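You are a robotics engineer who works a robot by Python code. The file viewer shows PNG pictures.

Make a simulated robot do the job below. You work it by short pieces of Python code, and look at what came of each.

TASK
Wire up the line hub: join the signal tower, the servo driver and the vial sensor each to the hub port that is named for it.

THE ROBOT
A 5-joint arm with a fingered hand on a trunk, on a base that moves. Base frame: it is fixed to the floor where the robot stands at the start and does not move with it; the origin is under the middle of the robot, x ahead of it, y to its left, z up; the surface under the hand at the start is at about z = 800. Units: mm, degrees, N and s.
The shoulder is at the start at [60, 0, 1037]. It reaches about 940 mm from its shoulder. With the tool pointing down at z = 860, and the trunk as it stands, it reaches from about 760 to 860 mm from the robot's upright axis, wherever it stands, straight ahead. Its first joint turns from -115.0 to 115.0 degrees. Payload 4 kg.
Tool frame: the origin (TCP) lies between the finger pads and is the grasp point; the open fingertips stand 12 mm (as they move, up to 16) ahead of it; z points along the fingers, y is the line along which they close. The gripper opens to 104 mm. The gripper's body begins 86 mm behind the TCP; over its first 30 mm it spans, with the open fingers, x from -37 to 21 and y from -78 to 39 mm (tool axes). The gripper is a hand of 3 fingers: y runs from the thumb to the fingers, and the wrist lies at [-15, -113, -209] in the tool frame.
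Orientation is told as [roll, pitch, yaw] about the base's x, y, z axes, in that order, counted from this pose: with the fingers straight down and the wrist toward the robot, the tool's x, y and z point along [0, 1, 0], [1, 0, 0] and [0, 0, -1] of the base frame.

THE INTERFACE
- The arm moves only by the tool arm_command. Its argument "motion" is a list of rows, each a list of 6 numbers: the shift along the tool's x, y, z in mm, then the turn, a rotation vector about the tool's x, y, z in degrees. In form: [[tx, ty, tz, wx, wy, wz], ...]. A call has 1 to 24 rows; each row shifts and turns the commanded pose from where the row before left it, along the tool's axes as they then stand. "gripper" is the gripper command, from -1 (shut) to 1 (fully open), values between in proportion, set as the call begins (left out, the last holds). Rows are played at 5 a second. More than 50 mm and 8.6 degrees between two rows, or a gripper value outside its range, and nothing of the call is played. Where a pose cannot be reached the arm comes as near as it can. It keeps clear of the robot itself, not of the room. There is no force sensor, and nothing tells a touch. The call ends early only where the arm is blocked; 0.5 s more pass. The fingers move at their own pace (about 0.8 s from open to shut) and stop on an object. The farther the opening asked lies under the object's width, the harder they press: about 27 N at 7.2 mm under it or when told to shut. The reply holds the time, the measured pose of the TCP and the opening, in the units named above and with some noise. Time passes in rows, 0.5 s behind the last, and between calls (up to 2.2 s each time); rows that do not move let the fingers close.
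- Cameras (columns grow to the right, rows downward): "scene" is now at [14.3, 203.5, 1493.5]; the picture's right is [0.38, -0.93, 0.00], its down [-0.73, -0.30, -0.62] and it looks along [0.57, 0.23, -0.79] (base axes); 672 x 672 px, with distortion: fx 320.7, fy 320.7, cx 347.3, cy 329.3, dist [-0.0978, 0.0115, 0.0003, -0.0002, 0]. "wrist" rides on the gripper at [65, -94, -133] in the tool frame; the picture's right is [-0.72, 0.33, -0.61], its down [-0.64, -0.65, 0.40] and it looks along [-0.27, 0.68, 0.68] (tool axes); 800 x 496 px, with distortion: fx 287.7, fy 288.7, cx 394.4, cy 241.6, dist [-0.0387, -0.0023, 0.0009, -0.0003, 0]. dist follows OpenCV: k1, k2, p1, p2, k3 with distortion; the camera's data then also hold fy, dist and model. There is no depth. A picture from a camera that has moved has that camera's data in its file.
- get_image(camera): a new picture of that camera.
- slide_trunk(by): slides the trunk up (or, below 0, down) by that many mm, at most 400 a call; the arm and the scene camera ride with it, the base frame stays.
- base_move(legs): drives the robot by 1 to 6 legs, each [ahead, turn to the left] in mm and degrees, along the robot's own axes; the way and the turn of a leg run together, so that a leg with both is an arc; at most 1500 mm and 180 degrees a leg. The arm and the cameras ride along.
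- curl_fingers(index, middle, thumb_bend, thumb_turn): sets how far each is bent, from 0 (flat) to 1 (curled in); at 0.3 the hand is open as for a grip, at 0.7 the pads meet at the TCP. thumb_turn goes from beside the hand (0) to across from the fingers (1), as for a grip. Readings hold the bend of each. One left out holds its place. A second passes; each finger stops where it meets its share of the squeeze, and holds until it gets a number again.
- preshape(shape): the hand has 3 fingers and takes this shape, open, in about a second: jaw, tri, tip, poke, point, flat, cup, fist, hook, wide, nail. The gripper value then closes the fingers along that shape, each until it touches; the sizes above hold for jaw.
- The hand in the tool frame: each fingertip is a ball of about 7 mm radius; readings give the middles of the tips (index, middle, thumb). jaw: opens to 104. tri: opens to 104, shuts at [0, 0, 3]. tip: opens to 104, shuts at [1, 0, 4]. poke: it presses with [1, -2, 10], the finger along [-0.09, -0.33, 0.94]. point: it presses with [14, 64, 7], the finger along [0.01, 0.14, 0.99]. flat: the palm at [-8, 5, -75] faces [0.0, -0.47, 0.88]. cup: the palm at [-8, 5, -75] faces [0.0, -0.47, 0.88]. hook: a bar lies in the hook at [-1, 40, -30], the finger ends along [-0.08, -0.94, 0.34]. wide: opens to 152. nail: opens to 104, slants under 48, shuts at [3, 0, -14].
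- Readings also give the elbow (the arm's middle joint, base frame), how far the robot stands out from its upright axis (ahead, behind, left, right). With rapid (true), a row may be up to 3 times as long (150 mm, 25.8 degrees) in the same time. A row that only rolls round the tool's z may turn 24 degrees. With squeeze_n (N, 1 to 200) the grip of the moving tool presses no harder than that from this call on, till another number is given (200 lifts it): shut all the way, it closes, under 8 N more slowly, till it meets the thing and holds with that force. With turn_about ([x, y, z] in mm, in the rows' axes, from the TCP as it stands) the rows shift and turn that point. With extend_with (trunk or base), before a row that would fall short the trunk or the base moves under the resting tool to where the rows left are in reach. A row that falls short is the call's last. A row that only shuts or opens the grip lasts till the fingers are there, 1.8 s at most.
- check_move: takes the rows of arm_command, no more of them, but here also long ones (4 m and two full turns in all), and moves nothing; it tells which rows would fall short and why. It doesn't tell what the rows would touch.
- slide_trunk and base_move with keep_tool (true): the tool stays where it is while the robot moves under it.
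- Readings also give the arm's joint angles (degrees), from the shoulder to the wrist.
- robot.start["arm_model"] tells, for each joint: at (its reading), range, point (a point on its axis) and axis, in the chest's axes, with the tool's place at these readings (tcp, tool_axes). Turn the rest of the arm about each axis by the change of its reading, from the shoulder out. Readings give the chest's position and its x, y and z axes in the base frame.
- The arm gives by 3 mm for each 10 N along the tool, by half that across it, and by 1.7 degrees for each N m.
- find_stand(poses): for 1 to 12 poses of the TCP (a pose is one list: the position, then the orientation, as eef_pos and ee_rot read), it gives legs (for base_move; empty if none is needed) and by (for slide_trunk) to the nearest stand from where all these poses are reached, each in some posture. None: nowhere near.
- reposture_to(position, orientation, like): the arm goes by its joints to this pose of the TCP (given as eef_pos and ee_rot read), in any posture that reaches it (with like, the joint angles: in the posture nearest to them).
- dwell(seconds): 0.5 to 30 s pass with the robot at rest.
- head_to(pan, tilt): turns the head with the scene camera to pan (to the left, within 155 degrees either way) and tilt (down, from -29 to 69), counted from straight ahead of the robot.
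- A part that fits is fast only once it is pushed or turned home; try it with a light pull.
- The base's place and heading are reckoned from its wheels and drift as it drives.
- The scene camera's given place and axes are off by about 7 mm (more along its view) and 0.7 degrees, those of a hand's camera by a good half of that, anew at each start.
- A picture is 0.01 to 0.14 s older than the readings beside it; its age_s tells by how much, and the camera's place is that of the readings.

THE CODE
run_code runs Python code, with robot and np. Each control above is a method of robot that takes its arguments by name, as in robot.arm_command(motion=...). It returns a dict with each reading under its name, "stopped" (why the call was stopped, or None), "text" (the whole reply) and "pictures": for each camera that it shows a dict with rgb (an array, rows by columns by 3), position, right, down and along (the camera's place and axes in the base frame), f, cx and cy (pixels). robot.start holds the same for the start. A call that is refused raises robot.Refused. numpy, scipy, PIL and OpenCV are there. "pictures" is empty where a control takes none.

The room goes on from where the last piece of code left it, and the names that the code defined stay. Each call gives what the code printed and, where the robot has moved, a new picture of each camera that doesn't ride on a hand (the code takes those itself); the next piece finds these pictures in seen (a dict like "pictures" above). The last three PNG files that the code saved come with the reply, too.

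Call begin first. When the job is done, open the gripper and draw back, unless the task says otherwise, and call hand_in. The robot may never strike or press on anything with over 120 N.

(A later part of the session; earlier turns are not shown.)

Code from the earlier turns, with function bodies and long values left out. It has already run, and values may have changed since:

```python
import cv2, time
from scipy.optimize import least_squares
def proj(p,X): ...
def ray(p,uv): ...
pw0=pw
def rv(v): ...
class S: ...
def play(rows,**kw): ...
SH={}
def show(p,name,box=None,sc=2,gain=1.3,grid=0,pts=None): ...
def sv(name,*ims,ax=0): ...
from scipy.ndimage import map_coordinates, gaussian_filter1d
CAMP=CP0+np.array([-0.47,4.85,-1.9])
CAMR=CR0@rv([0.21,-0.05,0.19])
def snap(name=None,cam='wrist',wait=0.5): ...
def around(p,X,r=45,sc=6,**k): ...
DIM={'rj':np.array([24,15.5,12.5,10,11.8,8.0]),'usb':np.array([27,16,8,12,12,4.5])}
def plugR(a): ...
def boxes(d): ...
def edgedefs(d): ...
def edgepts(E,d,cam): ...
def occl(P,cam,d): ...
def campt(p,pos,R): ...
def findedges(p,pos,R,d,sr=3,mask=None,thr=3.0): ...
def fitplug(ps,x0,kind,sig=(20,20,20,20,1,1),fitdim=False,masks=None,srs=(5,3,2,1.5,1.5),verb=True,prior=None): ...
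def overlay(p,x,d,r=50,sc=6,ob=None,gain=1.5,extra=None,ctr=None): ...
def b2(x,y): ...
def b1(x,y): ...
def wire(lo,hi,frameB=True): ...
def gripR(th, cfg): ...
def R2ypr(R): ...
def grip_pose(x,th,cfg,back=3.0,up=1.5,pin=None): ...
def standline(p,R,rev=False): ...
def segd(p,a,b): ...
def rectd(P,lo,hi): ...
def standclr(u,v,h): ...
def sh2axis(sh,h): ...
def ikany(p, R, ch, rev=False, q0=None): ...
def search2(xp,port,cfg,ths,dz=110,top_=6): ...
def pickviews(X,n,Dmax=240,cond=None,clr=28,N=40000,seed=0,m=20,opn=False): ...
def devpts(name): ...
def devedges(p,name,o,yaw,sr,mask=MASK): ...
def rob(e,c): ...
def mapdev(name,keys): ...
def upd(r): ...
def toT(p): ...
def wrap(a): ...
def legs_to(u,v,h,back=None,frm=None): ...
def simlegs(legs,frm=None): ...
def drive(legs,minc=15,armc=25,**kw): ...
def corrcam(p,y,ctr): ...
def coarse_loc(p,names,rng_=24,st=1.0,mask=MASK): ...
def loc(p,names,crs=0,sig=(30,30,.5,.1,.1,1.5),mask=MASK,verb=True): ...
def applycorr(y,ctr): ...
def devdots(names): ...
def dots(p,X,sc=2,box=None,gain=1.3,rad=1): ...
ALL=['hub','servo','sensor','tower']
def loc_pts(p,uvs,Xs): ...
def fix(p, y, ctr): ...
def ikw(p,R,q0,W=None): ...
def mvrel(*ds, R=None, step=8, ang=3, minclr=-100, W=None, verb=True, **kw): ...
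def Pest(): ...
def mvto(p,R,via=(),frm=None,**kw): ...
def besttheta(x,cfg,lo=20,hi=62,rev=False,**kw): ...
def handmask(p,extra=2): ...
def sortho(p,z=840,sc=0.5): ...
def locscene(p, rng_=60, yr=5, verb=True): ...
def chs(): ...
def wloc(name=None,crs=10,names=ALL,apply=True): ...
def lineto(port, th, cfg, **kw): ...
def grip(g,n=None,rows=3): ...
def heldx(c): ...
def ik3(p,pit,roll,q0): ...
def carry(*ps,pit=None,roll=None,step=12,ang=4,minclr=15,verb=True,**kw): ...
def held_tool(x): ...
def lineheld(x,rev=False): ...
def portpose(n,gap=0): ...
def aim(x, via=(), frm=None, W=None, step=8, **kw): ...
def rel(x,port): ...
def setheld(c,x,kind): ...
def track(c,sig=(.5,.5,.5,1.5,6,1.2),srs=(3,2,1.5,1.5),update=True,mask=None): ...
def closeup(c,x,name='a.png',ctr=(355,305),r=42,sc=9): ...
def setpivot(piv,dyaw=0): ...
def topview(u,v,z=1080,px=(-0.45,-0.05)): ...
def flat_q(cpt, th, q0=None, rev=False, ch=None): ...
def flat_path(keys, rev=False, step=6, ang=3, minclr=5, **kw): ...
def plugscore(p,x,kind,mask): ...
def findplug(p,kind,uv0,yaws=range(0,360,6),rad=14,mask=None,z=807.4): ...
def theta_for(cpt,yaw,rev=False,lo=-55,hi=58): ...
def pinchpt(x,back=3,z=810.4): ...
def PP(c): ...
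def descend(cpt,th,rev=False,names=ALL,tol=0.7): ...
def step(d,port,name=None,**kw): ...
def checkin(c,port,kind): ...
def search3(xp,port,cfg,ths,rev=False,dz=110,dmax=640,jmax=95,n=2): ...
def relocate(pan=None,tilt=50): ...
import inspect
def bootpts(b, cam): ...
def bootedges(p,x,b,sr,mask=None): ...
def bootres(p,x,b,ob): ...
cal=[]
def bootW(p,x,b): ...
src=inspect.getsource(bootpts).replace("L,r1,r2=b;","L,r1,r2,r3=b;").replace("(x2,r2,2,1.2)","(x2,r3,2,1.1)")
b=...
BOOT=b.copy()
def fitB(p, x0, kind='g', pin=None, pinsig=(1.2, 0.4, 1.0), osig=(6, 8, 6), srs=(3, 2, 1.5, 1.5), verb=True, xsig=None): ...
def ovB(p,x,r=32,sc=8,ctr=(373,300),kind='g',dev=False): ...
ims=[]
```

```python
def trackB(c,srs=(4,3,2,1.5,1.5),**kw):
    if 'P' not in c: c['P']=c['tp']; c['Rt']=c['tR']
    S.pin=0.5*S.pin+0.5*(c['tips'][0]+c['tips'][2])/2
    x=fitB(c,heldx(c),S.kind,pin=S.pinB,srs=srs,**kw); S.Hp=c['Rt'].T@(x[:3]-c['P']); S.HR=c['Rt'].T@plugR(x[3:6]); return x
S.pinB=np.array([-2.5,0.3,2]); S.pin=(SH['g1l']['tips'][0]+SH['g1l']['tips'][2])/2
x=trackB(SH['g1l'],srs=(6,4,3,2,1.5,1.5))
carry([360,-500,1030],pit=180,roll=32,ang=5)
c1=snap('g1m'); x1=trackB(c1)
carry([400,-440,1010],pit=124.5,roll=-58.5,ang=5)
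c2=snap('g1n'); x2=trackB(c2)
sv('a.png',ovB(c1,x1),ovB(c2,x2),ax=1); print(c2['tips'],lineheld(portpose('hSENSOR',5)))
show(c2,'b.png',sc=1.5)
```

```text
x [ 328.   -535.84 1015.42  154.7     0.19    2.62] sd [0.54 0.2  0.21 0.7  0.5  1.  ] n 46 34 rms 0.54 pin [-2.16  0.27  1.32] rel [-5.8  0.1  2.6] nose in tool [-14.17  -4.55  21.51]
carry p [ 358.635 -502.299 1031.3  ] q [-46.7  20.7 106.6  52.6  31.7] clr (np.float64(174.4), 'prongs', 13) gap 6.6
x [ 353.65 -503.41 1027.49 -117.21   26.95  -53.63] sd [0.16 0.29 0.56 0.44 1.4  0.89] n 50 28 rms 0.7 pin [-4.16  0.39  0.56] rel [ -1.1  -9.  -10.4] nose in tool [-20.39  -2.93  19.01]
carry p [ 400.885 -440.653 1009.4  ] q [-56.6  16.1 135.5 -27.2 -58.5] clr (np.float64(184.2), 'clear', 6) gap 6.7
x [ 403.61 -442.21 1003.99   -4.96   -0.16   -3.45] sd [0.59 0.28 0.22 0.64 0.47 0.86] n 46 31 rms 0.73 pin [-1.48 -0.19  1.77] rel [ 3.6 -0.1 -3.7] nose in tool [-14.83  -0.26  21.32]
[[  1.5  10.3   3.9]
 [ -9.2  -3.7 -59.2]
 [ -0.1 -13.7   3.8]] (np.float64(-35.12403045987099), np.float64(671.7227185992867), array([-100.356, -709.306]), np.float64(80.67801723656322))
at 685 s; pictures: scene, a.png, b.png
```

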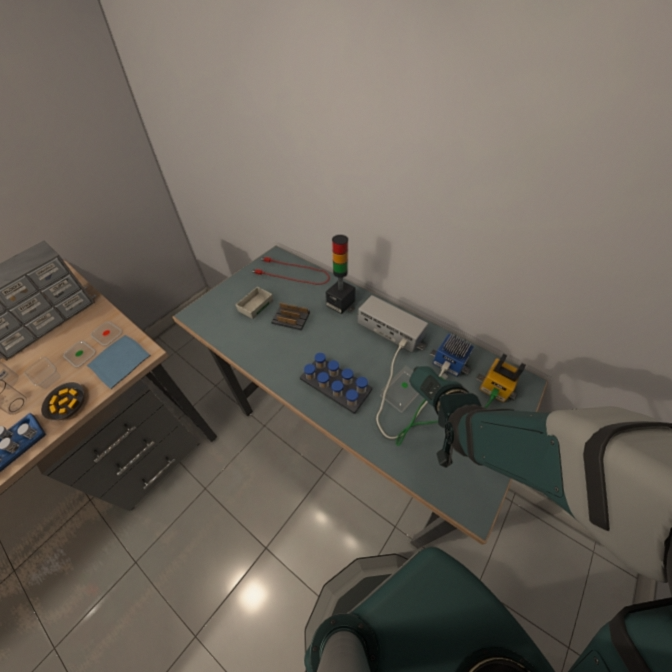

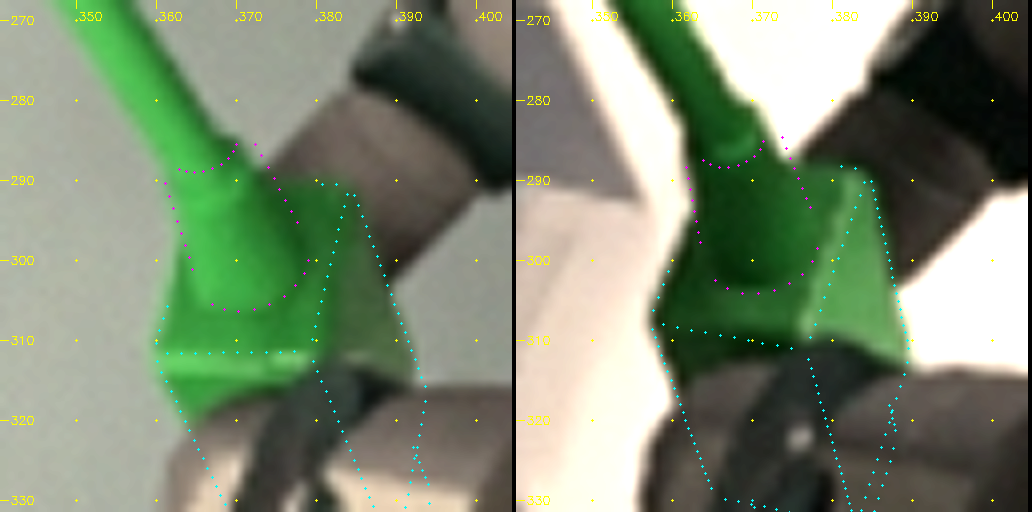

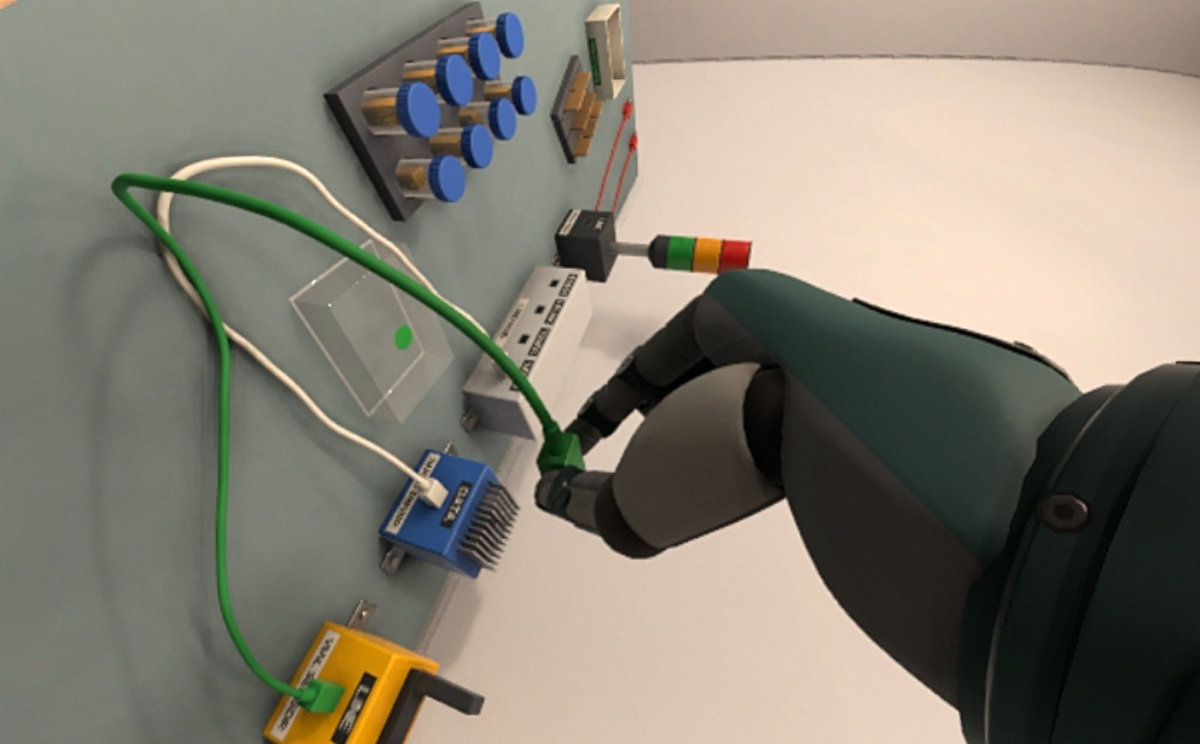

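```python
carry([430,-300,1050],[465,-180,990])
c1=wloc('g1o',crs=5); x1=trackB(c1)
s=snap('s6','scene',wait=0)
sv('a.png',ovB(c1,x1),show(s,None,(300,280,560,440),sc=3.2,gain=1.6)[:512],ax=1); show(c1,'b.png',sc=1.6); print(lineheld(portpose('hSENSOR',5)))
```

```text
carry p [ 463.654 -177.756  987.6  ] q [-69.5  45.9  85.9  -7.1 -58.6] clr (np.float64(146.3), 'vials', 6) gap 6.4
loc [-0.524  0.039  0.021  0.029 -0.034 -0.022] sd [0.39 0.39 0.25 0.08 0.09 0.11] n [264, 0, 0, 43] rms 0.36
base now [ -67.653 -719.771  -18.003]
x [ 467.29 -179.45  982.42   10.63   -0.72   -4.62] sd [0.56 0.4  0.24 0.81 0.57 0.96] n 36 32 rms 0.71 pin [-1.36  0.01  1.74] rel [ 6.2 -0.7 -4.6] nose in tool [-14.9    0.61  21.09]
(np.float64(-62.554485898628364), np.float64(685.5328168618618), array([-127.145, -700.437]), np.float64(105.90242818547489))
at 692 s; pictures: scene, a.png, b.png
```

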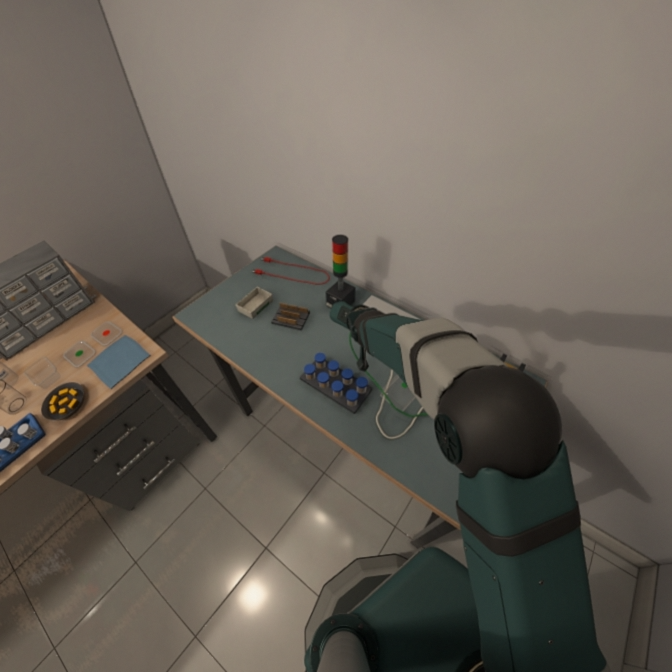

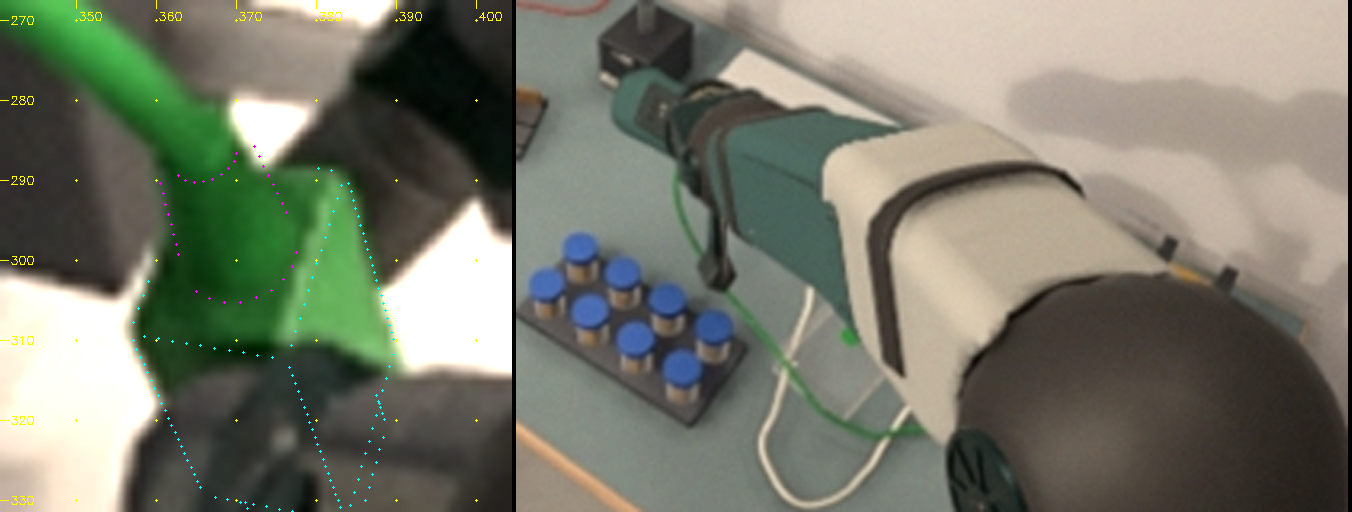

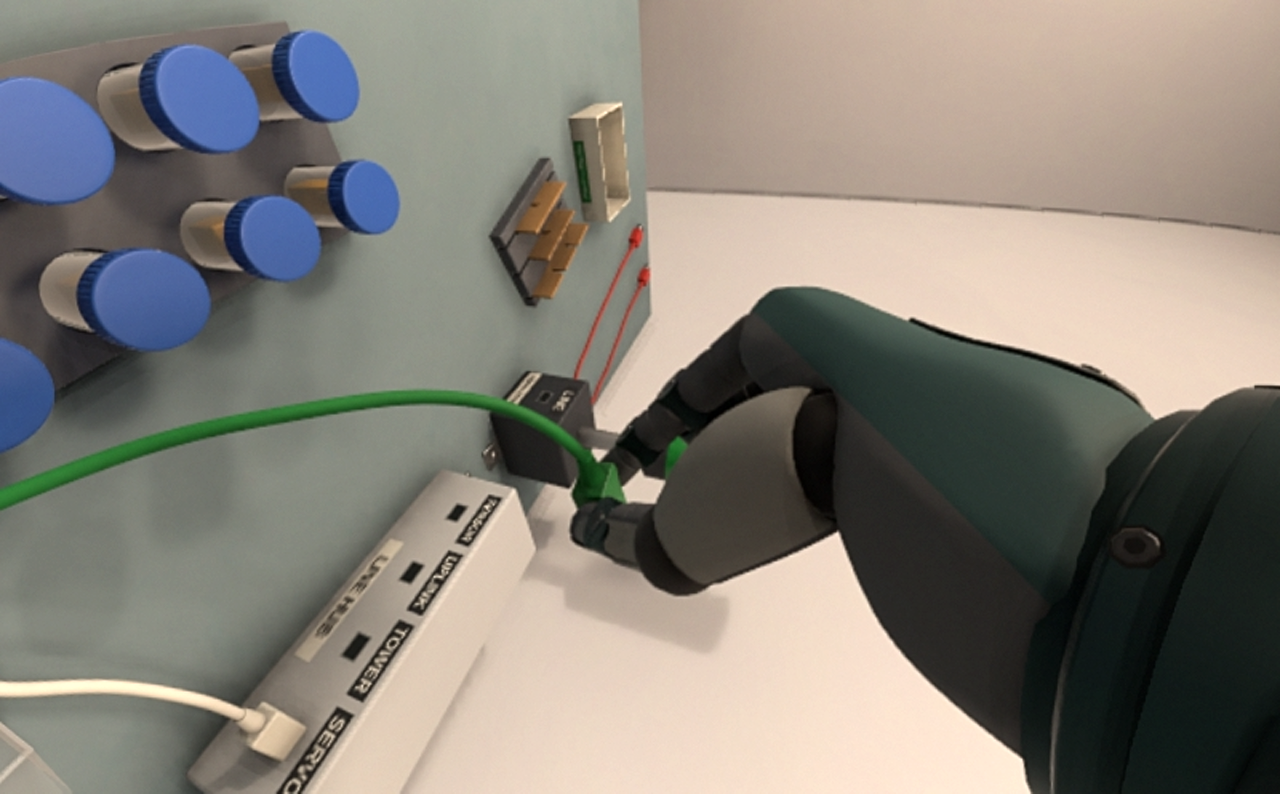

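```python
carry([510,-145,920],[538,-135,860],[540,-134,846],minclr=8)
c1=wloc('g1p',crs=4); x1=trackB(c1); rel(x1,'hSENSOR')
sv('a.png',ovB(c1,x1,sc=11),show(c1,None,(341,268,405,332),sc=11,gain=2.2),ax=1); show(c1,'b.png',sc=1.6); print(lineheld(portpose('hSENSOR',5)),c1['tips'])
```

```text
carry p [ 541.083 -136.084  844.9  ] q [-67.1  75.8  51.9  -2.9 -58.4] clr (np.float64(12.7), 'vials', 13) gap 6.2
loc [-0.604 -0.398  0.23   0.147 -0.015  0.31 ] sd [0.26 0.08 0.11 0.05 0.1  0.1 ] n [110, 0, 0, 30] rms 0.38
base now [ -65.025 -723.539  -17.693]
x [ 542.64 -137.26  839.85   11.33    4.2     3.11] sd [0.58 0.42 0.26 0.95 0.66 1.12] n 49 21 rms 0.75 pin [-0.68 -0.46  2.75] rel [9.  4.1 2.9] nose in tool [-11.36   2.09  22.16]
nose(8mm) to port [-26.72   0.76  -1.91] ypr [11.   4.2  3.1]
(np.float64(-236.2853268392837), np.float64(784.6461696470421), array([-290.134, -651.727]), np.float64(160.55408109769218)) [[  1.5  10.3   3.9]
 [ -9.2  -3.7 -59.2]
 [  2.4 -14.8   3. ]]
at 697 s; pictures: scene, a.png, b.png
```

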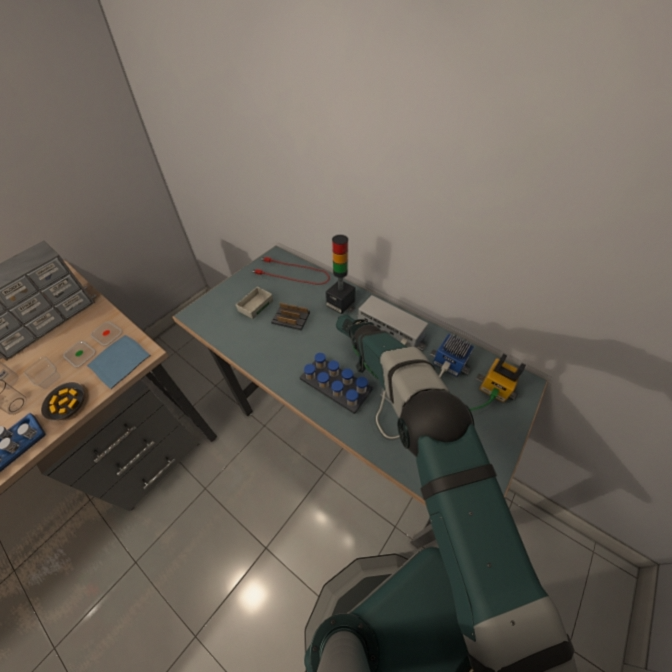

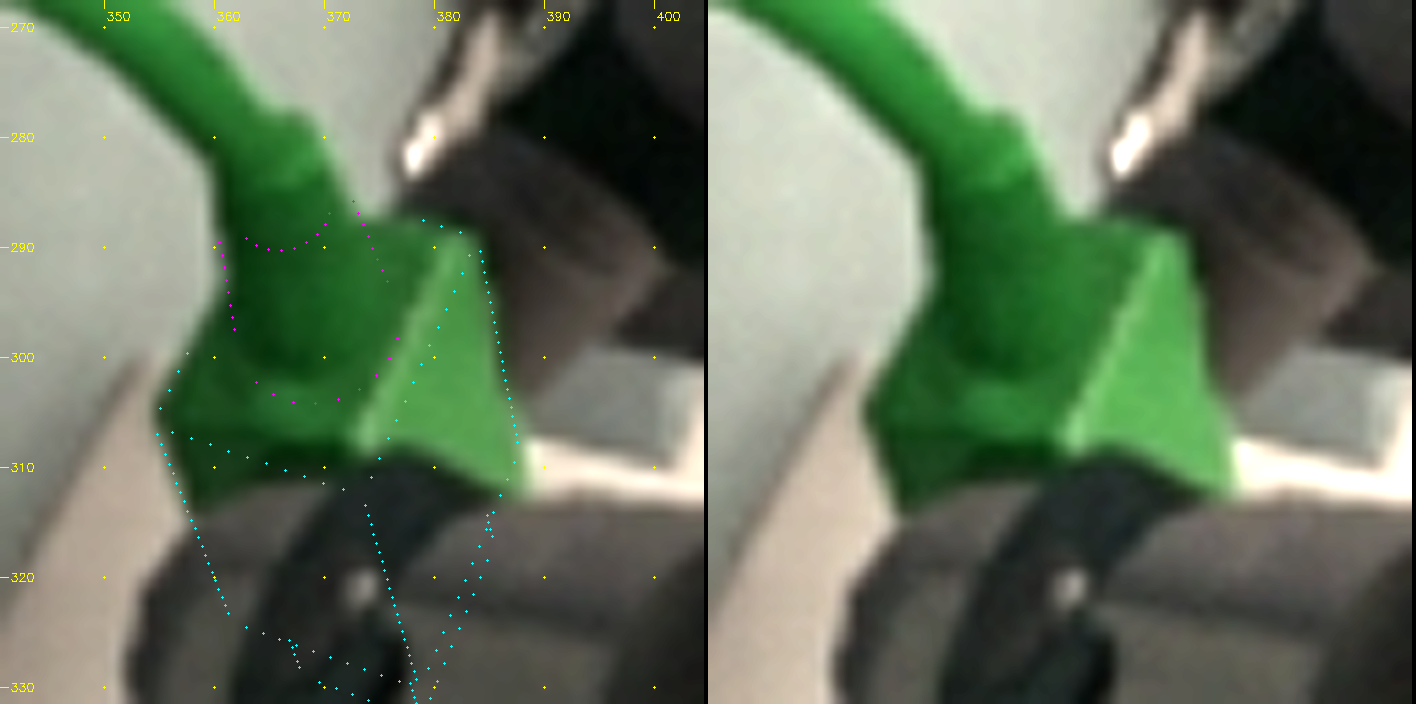

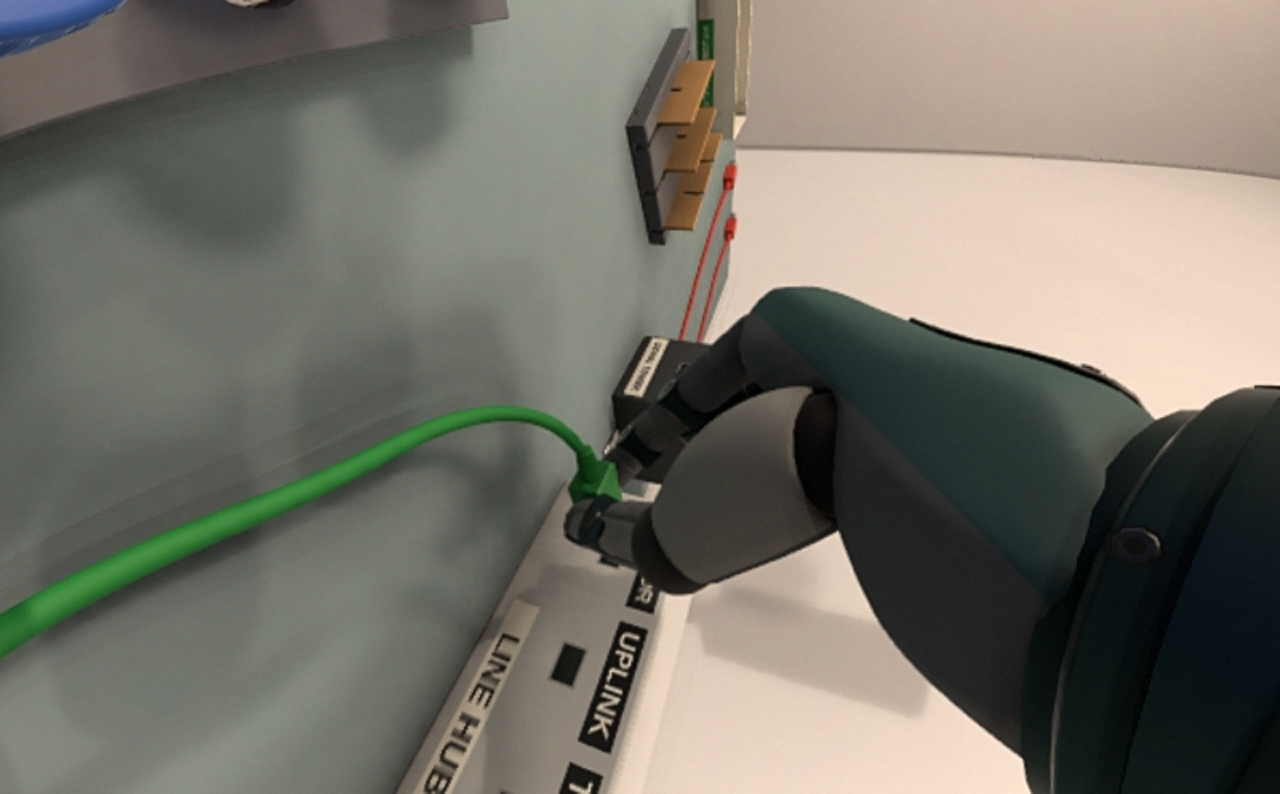

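```python
c1=SH['g1p']
ps=[snap(wait=0.5) for _ in range(3)]
for p in ps: print(p['tips'][[0,2]].tolist(),p['tp'])
avg=dict(c1); avg['rgb']=np.mean([p['rgb'].astype(float) for p in ps],0); avg.pop('_f',None)
im=avg['rgb'][268:325,345:400]; g=im[...,1]
a=cv2.resize(np.clip((im/255)**0.6*330,0,255).astype(np.uint8),None,fx=14,fy=14,interpolation=cv2.INTER_CUBIC)
gr=(im[...,1]-0.5*(im[...,0]+im[...,2]))/(im.sum(2)+15)
b_=cv2.resize(np.clip(gr*600,0,255).astype(np.uint8),None,fx=14,fy=14,interpolation=cv2.INTER_CUBIC)
b_=np.repeat(b_[...,None],3,2)
for im_ in (a,b_):
    for xx in range(350,400,5):
        cv2.putText(im_,str(xx),(int((xx-345+.5)*14)-10,12),0,.4,(255,255,0),1)
        for yy in range(270,325,5): cv2.circle(im_,(int((xx-345+.5)*14),int((yy-268+.5)*14)),1,(255,255,0),-1)
    for yy in range(275,325,5): cv2.putText(im_,str(yy),(2,int((yy-268+.5)*14)+4),0,.4,(255,255,0),1)
sv('a.png',a,b_,ax=1); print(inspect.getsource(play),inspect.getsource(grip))
```

```text
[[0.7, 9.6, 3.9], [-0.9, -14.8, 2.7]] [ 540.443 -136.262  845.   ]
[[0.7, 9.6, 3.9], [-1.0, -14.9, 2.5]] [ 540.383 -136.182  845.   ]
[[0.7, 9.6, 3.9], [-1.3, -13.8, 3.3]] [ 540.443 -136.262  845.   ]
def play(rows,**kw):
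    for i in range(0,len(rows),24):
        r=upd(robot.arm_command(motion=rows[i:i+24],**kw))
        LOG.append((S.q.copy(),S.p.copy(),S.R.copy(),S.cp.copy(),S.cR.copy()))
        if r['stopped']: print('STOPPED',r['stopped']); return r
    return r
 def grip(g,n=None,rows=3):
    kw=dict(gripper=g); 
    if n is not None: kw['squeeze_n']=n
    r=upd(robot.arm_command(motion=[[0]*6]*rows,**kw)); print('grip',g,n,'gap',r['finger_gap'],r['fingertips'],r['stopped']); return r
at 703 s; pictures: scene, a.png
```

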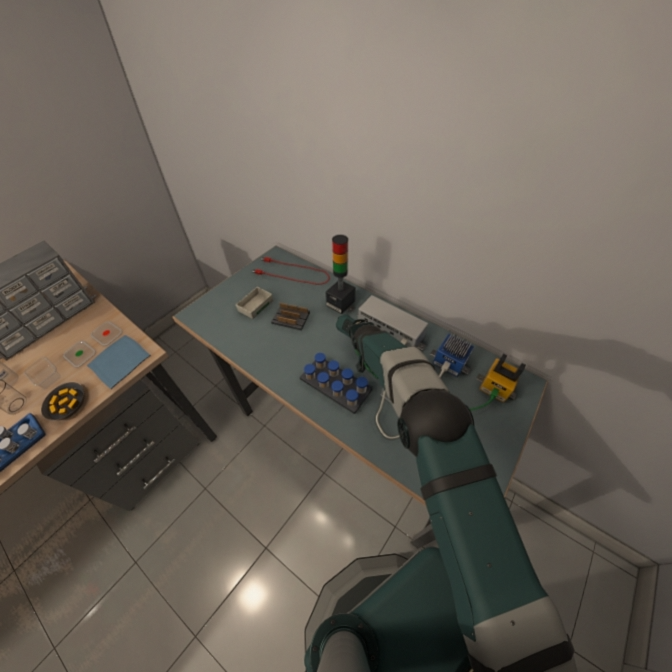

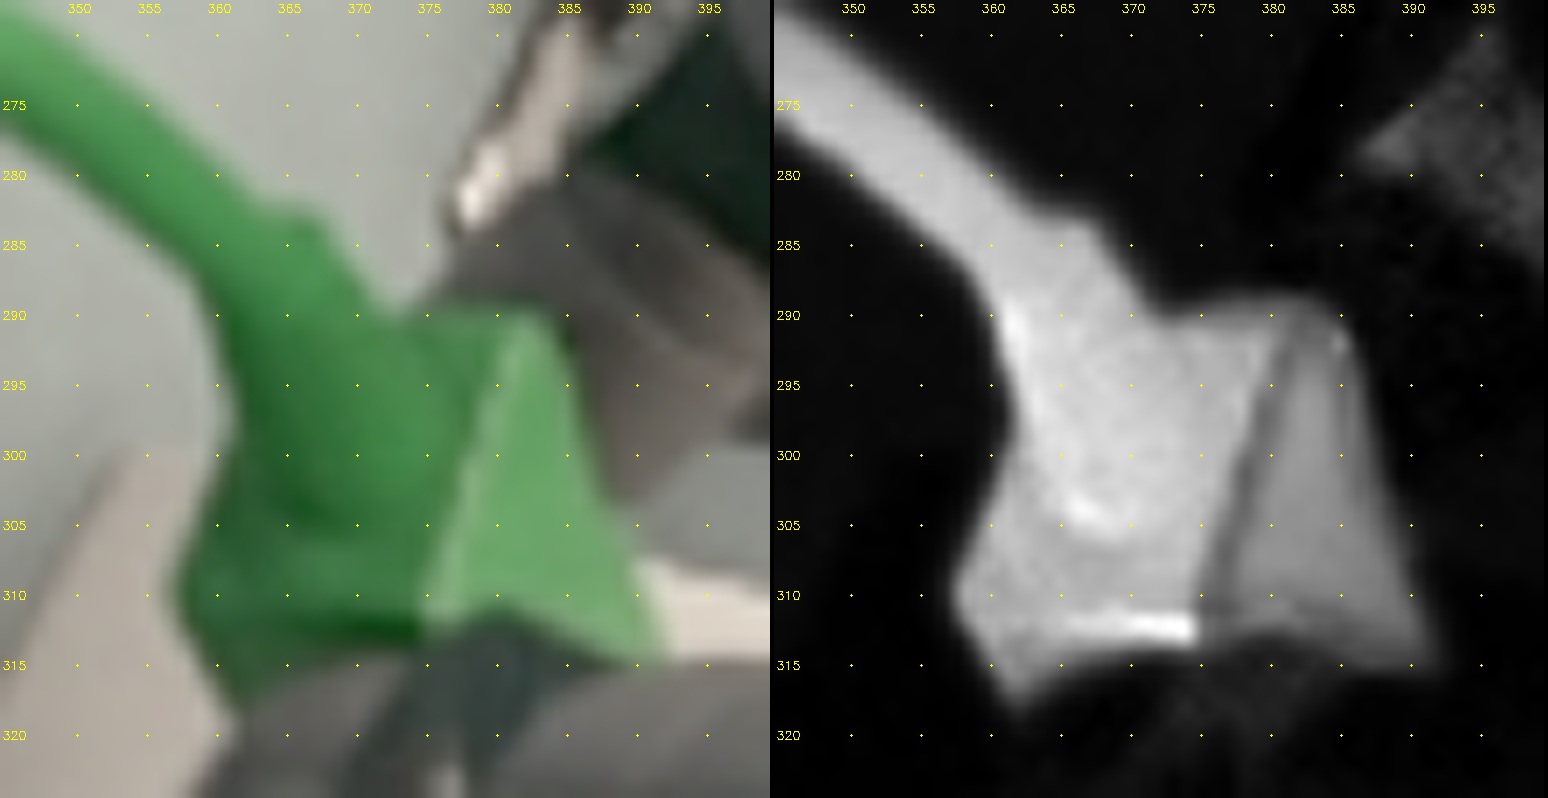

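```python
ps2=[]
for i in range(7):
    p=snap(wait=0.5); ps2.append(p); print(p['tips'].tolist(),S.r['finger_gap'],{k:v for k,v in S.r.items() if 'bend' in k or 'curl' in k or 'finger' in k and k not in('fingertips',)})
row=lambda L:np.concatenate([show(p,None,(345,270,400,335),sc=5,gain=2.0) for p in L],1)
sv('a.png',row(ps+ps2[:2]),row(ps2[2:]),ax=0)
print(S.r['text'])
```

```text
[[0.7, 9.6, 3.9], [-9.2, -3.7, -59.2], [0.9, -14.3, 3.1]] 6.5 {'finger_gap': 6.5, 'bend': [0.67, 1.0, 0.65, 1.0]}
[[0.7, 9.6, 3.9], [-9.2, -3.7, -59.2], [0.9, -14.3, 3.1]] 6.6 {'finger_gap': 6.6, 'bend': [0.67, 1.0, 0.65, 1.0]}
[[0.7, 9.6, 3.9], [-9.2, -3.7, -59.2], [2.4, -14.9, 2.8]] 6.6 {'finger_gap': 6.6, 'bend': [0.67, 1.0, 0.65, 1.0]}
[[1.5, 10.4, 3.9], [-9.2, -3.7, -59.2], [1.6, -13.8, 2.5]] 6.4 {'finger_gap': 6.4, 'bend': [0.67, 1.0, 0.65, 1.0]}
[[1.5, 10.4, 3.9], [-9.2, -3.7, -59.2], [1.6, -13.8, 2.5]] 6.1 {'finger_gap': 6.1, 'bend': [0.66, 1.0, 0.65, 1.0]}
[[1.5, 10.4, 3.9], [-9.2, -3.7, -59.2], [0.1, -14.1, 2.6]] 6.1 {'finger_gap': 6.1, 'bend': [0.66, 1.0, 0.65, 1.0]}
[[1.5, 10.4, 3.9], [-9.2, -3.7, -59.2], [0.1, -14.1, 2.6]] 6.0 {'finger_gap': 6.0, 'bend': [0.66, 1.0, 0.65, 1.0]}
t: 711.7
eef_pos: [437.0, 405.5, 845.0]
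ee_rot: [-44.4, -0.1, 145.9]
finger_gap: 6.0
shape: tip
bend: [0.66, 1.0, 0.65, 1.0]
fingertips: [[1.5, 10.4, 3.9], [-9.2, -3.7, -59.2], [0.1, -14.1, 2.6]]
joint angles: [-67.1, 75.8, 0.0, 51.9, 0.0, -3.0, -58.4]
elbow: [523.2, -67.8, 1194.7]
trunk travel left (down, up): [-660.0, 330.0]
robot x, y, heading: [550.2, -434.8, 35.7]
stands out: [418.0, 286.0, 773.0, 326.0]
chest position: [549.3, -430.5, 1146.5]
chest axes: [[0.8108, 0.5853, 0.0], [-0.5853, 0.8108, -0.0003], [-0.0002, 0.0003, 1.0]]
head pan, tilt: [53.9, 49.9]
at 712 s; pictures: scene, a.png
```

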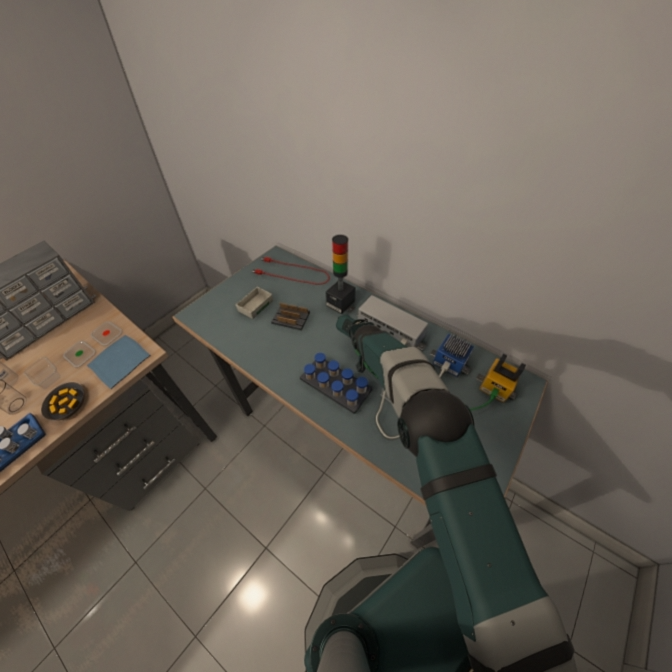

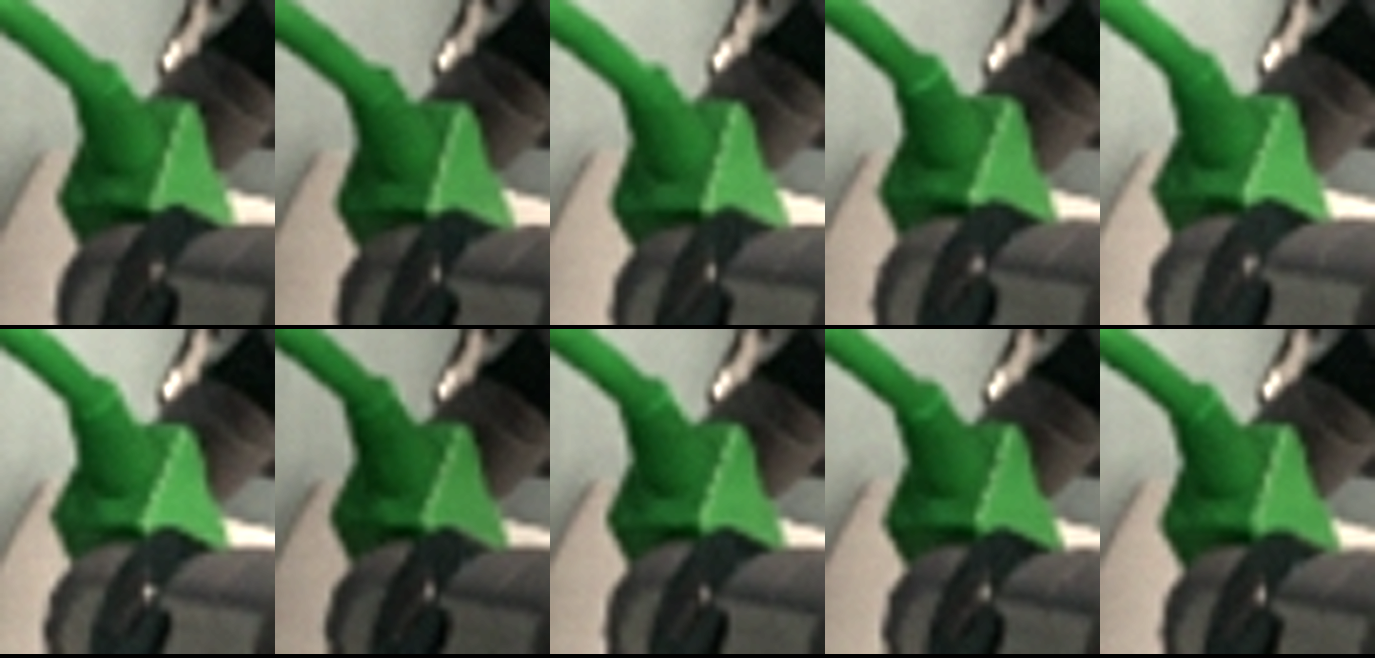

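```python
grip(-1,17,rows=4)
ps2=[]
for i in range(5):
    p=snap(wait=0.5); ps2.append(p); print(p['tips'][[0,2]].tolist(),S.r['finger_gap'])
sv('a.png',row(ps2))
```

```text
grip -1 17 gap 7.2 [[4.2, 11.9, 4.9], [-9.2, -3.7, -59.2], [1.8, -14.5, 3.3]] None
[[4.2, 9.7, 5.2], [1.8, -14.5, 3.3]] 7.3
[[4.2, 9.7, 5.2], [2.1, -14.0, 3.6]] 7.6
[[4.2, 9.7, 5.2], [3.9, -14.2, 2.8]] 6.8
[[4.2, 9.7, 5.2], [4.2, -13.8, 3.9]] 7.4
[[4.1, 11.3, 5.2], [4.2, -13.8, 3.9]] 7.8
at 721 s; pictures: scene, a.png
```

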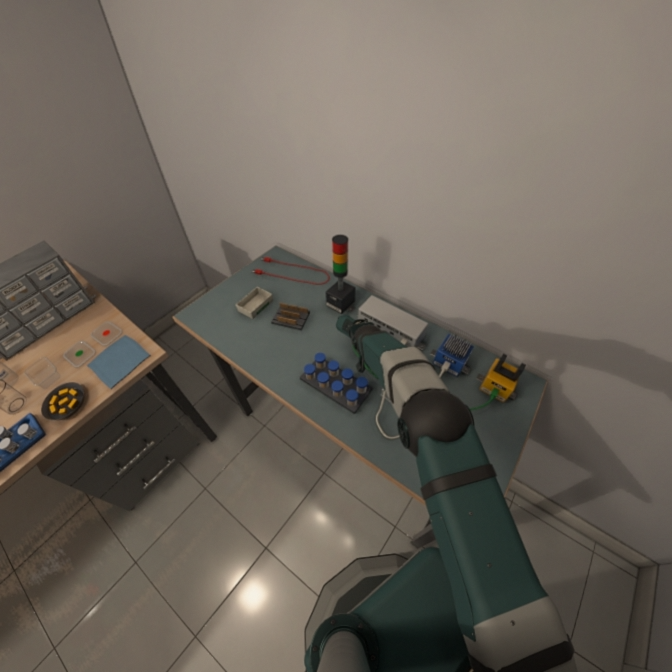

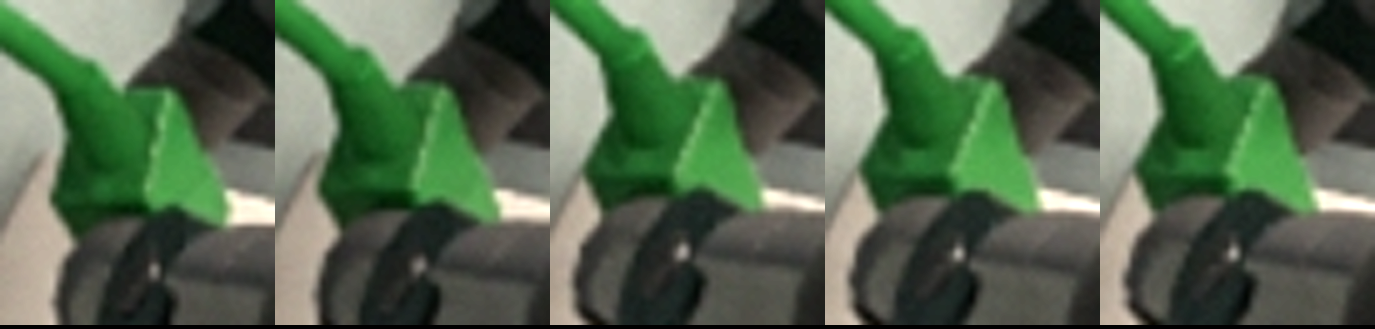

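```python
ps3=[]
for i in range(5):
    p=snap(wait=0.5); ps3.append(p); print(p['tips'][[0,2]].tolist(),S.r['finger_gap'],S.r['bend'])
sv('a.png',row(ps2),row(ps3),ax=0)
```

```text
[[4.2, 10.2, 5.6], [2.1, -13.9, 3.0]] 7.3 [0.66, 1.0, 0.65, 1.0]
[[4.2, 10.2, 5.6], [2.1, -13.9, 3.0]] 7.3 [0.66, 1.0, 0.65, 1.0]
[[4.2, 10.2, 5.6], [2.1, -13.9, 3.0]] 7.3 [0.66, 1.0, 0.65, 1.0]
[[4.2, 10.2, 5.6], [3.8, -13.8, 2.7]] 7.3 [0.66, 1.0, 0.65, 1.0]
[[4.2, 10.2, 5.6], [3.8, -13.8, 2.7]] 7.3 [0.66, 1.0, 0.65, 1.0]
at 729 s; pictures: scene, a.png
```

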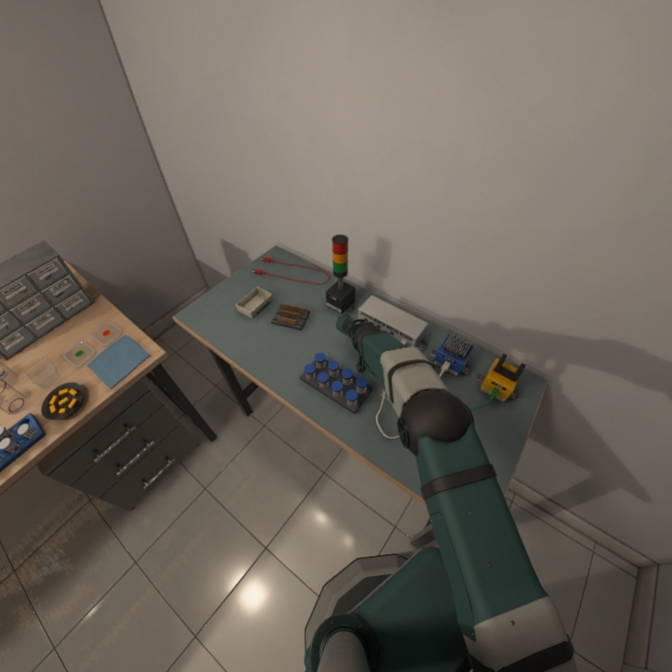

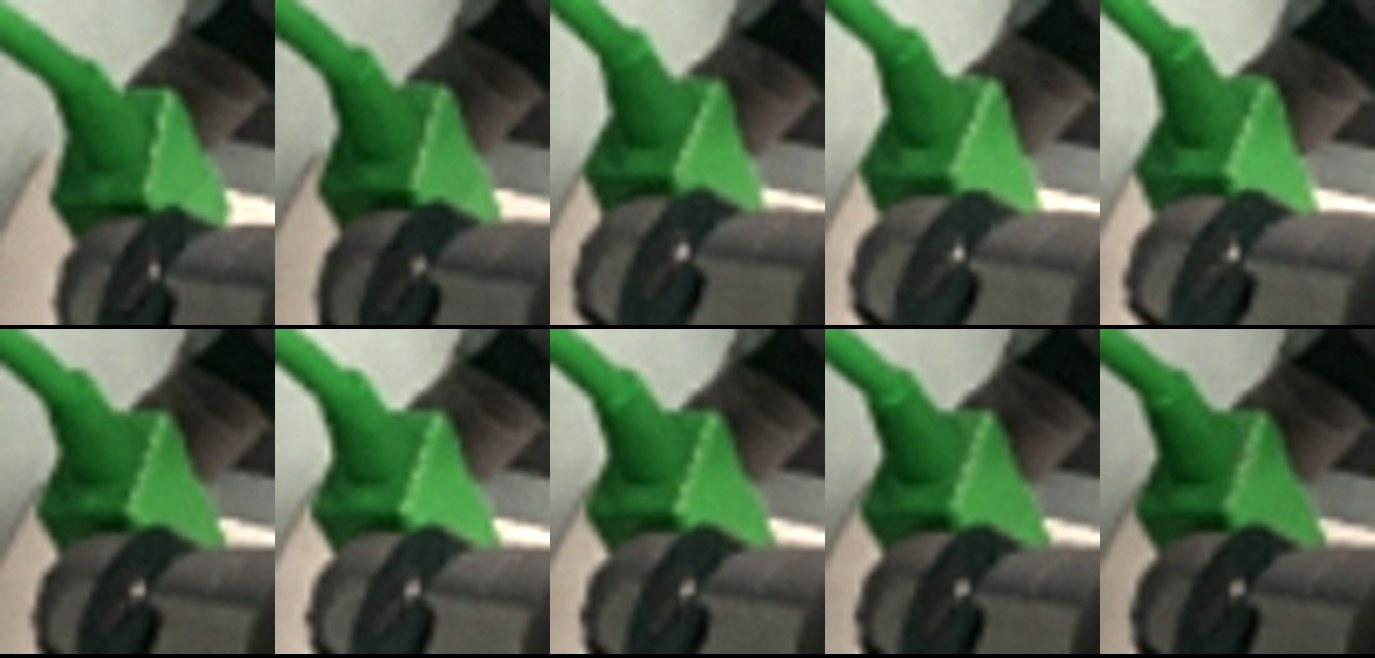

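```python
from scipy.ndimage import distance_transform_edt, gaussian_filter, binary_dilation
RB=(338,262,402,326); SS=3
_g=np.stack(np.meshgrid(RB[0]-.5+(np.arange((RB[2]-RB[0])*SS)+.5)/SS,RB[1]-.5+(np.arange((RB[3]-RB[1])*SS)+.5)/SS),-1)
_cam=dict(pw0); _cam['position']=CAMP; _cam['right'],_cam['down'],_cam['along']=CAMR.T
RAYS=ray(_cam,_g.reshape(-1,2)); RAYS/=np.linalg.norm(RAYS,axis=1)[:,None]
HH=np.array([12.7,7.8,6.0])
def sdf_parts(P,cd):
    q=np.abs(P)-(HH-.8); box=np.linalg.norm(np.maximum(q,0),axis=1)+np.minimum(q.max(1),0)-.8
    L,r1,r2=BOOT[:3]; t=np.clip((-12.7-P[:,0])/L,0,1); rr=np.hypot(P[:,1],P[:,2])-(r1+(r2-r1)*t); ax=np.maximum(-12.7-L-P[:,0],P[:,0]+12)
    boot=np.hypot(np.maximum(rr+.4,0),np.maximum(ax+.4,0))+np.minimum(np.maximum(rr,ax)+.4,0)-.4
    A=np.array([-12.7-L,0,0]); s_=np.clip((P-A)@cd,0,25); cab=np.linalg.norm(P-A-s_[:,None]*cd,axis=1)-CABR
    return np.stack([box,boot,cab],1)
CABR=2.1
def render(Hp,HR,cd):
    o=HR.T@(CAMP-Hp); D=RAYS@HR; t=np.full(len(D),np.linalg.norm(o)-50.); act=np.arange(len(D)); dmin=np.full(len(D),1e3); tmin=t.copy()
    for it in range(45):
        d=sdf_parts(o+D[act]*t[act,None],cd).min(1); b=d<dmin[act]; dmin[act[b]]=d[b]; tmin[act[b]]=t[act[b]]
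        t[act]+=np.maximum(d,.12); act=act[(d>0.01)&(t[act]<np.linalg.norm(o)+20)]
        if len(act)==0: break
    al=np.clip(1-dmin/.19,0,1); h=np.where(al>0)[0]; P=o+D[h]*tmin[h,None]; sp=sdf_parts(P,cd); part=sp.argmin(1); ar=np.arange(len(h))
    N=np.stack([sdf_parts(P+e*.05,cd)[ar,part]-sp[ar,part] for e in np.eye(3)],1); N/=np.linalg.norm(N,axis=1)[:,None]+1e-9
    bx=part==0; n2=N**2
    B=np.stack([bx*n2[:,0],bx*n2[:,1],bx*n2[:,2],bx*np.abs(N[:,0]*N[:,2]),bx*np.abs(N[:,1]*N[:,2]),bx*np.abs(N[:,0]*N[:,1]),part==1,(part==1)*N[:,1],(part==1)*N[:,2],(part==1)*n2[:,0],(part==1)*N[:,1]*N[:,2],part==2,(part==2)*N[:,2],(part==2)*N[:,1]],1)*al[h,None]
    out=np.zeros((len(D),B.shape[1]+2),np.float32); out[h,:-2]=B; out[h,-2]=al[h]; out[h,-1]=(part==2)*np.clip(((P-[-12.7-BOOT[0],0,0])@cd-6)/2,0,1)
    n=(RB[2]-RB[0])*SS; out=out.reshape(-1,n,out.shape[1]); out=gaussian_filter(out,(BLUR*SS,BLUR*SS,0))[SS//2::SS,SS//2::SS]
    return out
BLUR=0.8
def prep(rgb,kind):
    im=rgb[RB[1]:RB[3],RB[0]:RB[2]].astype(float)
    gr=((im[...,1]-0.5*(im[...,0]+im[...,2])) if kind=='g' else (im[...,0]-0.5*(im[...,1]+im[...,2])))/(im.sum(2)+15)
    fg=gaussian_filter(gr,.6)>(0.09 if kind=='g' else 0.16)
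    n,lab=cv2.connectedComponents(fg.astype(np.uint8)); fg=lab==lab[300-RB[1],369-RB[0]]
    dl=binary_dilation(fg,iterations=2); idx=distance_transform_edt(dl,return_distances=False,return_indices=True); bg=gaussian_filter(im[idx[0],idx[1]],(.8,.8,0))
    yy,xx=np.mgrid[RB[1]:RB[3],RB[0]:RB[2]]
    # thumb: whatever lies under the lower rim of the coloured blob
    low=np.array([RB[1]+np.where(fg[:,i])[0].max() if fg[:,i].any() else 0 for i in range(fg.shape[1])]); xs=np.arange(RB[0],RB[2]); ok=low>303
    lim=np.interp(xs,xs[ok],low[ok]); lim=np.minimum(gaussian_filter1d(lim,1.5),lim); x0=xs[low.argmax()] if xs[low.argmax()]<372 else xs[(low*(xs<372)).argmax()]
    lim[xs<x0]=lim[xs==x0]; x1=xs[(low*(xs>378)).argmax()]; lim[xs>x1]=lim[xs==x1]
    w=(yy<lim[None,:]-1.2)&binary_dilation(fg,iterations=6)
    return im,bg,w,fg
def fitR(p,Hp,HR,cd=None,kind='g',pin=None,pinsig=(1.5,.5,1.5),verb=True,nfev=25,osig=15):
    im,bg,w,fg=prep(p['rgb'],kind); cd0=np.array([-1,0,-.5]) if cd is None else cd; ctr=np.array([-12.7,0,0]); store={}
    def unpack(y):
        R=HR@rv(y[3:6]); Pp=Hp+HR@(ctr+y[:3])-R@ctr; c_=np.array([-1,y[6],y[7]]); return Pp,R,c_/np.linalg.norm(c_)
    def f(y):
        Pp,R,c_=unpack(y); o=render(Pp,R,c_); A=o[...,:-2][w]; al=o[...,-2][w]; Y=im[w]-(1-al)[:,None]*bg[w]; ww=1/(np.sqrt(im[w].mean(1)+10)*.75)*(1-o[...,-1][w]*.9)
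        co=np.linalg.solve((A*ww[:,None]**2).T@A+1e-4*np.eye(A.shape[1]),(A*ww[:,None]**2).T@Y); e=((Y-A@co)*ww[:,None]).ravel()
        store['m']=o[...,:-2]@co+(1-o[...,-2:-1])*bg
        r=[0.5*np.sign(e)*np.sqrt(np.log1p((e/1.5)**2))*1.5,y[3:6]/osig]
        if pin is not None: r.append((R.T@(S.pin-Pp)-pin)/np.array(pinsig))
        return np.concatenate(r)
    h=np.array([.12,.12,.12,.6,.6,.6,.04,.04])
    def jac(y):
        f0=f(y); return np.stack([(f(y+np.eye(8)[i]*h[i])-f0)/h[i] for i in range(8)],1)
    o=least_squares(f,np.r_[np.zeros(6),cd0[1:]/-cd0[0]],jac=jac,x_scale=h*5,max_nfev=nfev,xtol=1e-3,ftol=1e-3); f(o.x); Pp,R,c_=unpack(o.x)
    if verb: print('cost',round(o.cost,1),'n',w.sum(),'pin',(R.T@(S.pin-Pp)).round(2),'rel',R2ypr(gripR(S.th,S.cfg)@R).round(1),'nose in tool',(Pp+R@[22,0,0]).round(2),'cd',c_.round(2))
    big=lambda a:cv2.resize(np.clip((np.clip(a,0,255)/255)**.7*330,0,255).astype(np.uint8),None,fx=6,fy=6,interpolation=cv2.INTER_CUBIC)
    vis=np.concatenate([big(im),big(np.where(w[...,None],store['m'],im*.4)),cv2.resize(np.clip(128+(im-store['m'])*w[...,None]*4,0,255).astype(np.uint8),None,fx=6,fy=6,interpolation=cv2.INTER_NEAREST)],1)
    return Pp,R,c_,o.cost,vis
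import time; t0=time.time()
avg=dict(ps3[-1]); avg['rgb']=np.mean([p['rgb'].astype(float) for p in ps3[2:]],0)
S.pin=np.array([3.6,-1.8,4.2])
HR0=S.HR0@plugR([0,-8,0]); Hp0=S.pin-HR0@np.array([-2.,0,1.5])
r=fitR(avg,Hp0,HR0,pin=S.pinB); print(time.time()-t0)
pj=SH['g1j']; pin_=S.pin; S.pin=(pj['tips'][0]+pj['tips'][2])/2; r2=fitR(pj,S.Hp0,S.HR0,cd=np.array([-1,0,-.1]),pin=S.pinB); S.pin=pin_
sv('a.png',r[4],r2[4],ax=0)
```

```text
cost 389.1 n 1651 pin [-3.5  -2.5   3.43] rel [10.5 -2.5 -3.5] nose in tool [-12.37   5.1   23.32] cd [-0.97 -0.04 -0.25]
23.268587827682495
cost 246.0 n 1716 pin [-2.94 -0.25  1.69] rel [ 2.1  0.4 -4.6] nose in tool [-15.71  -0.78  21.99] cd [-0.97 -0.22  0.07]
at 729 s; pictures: a.png
```

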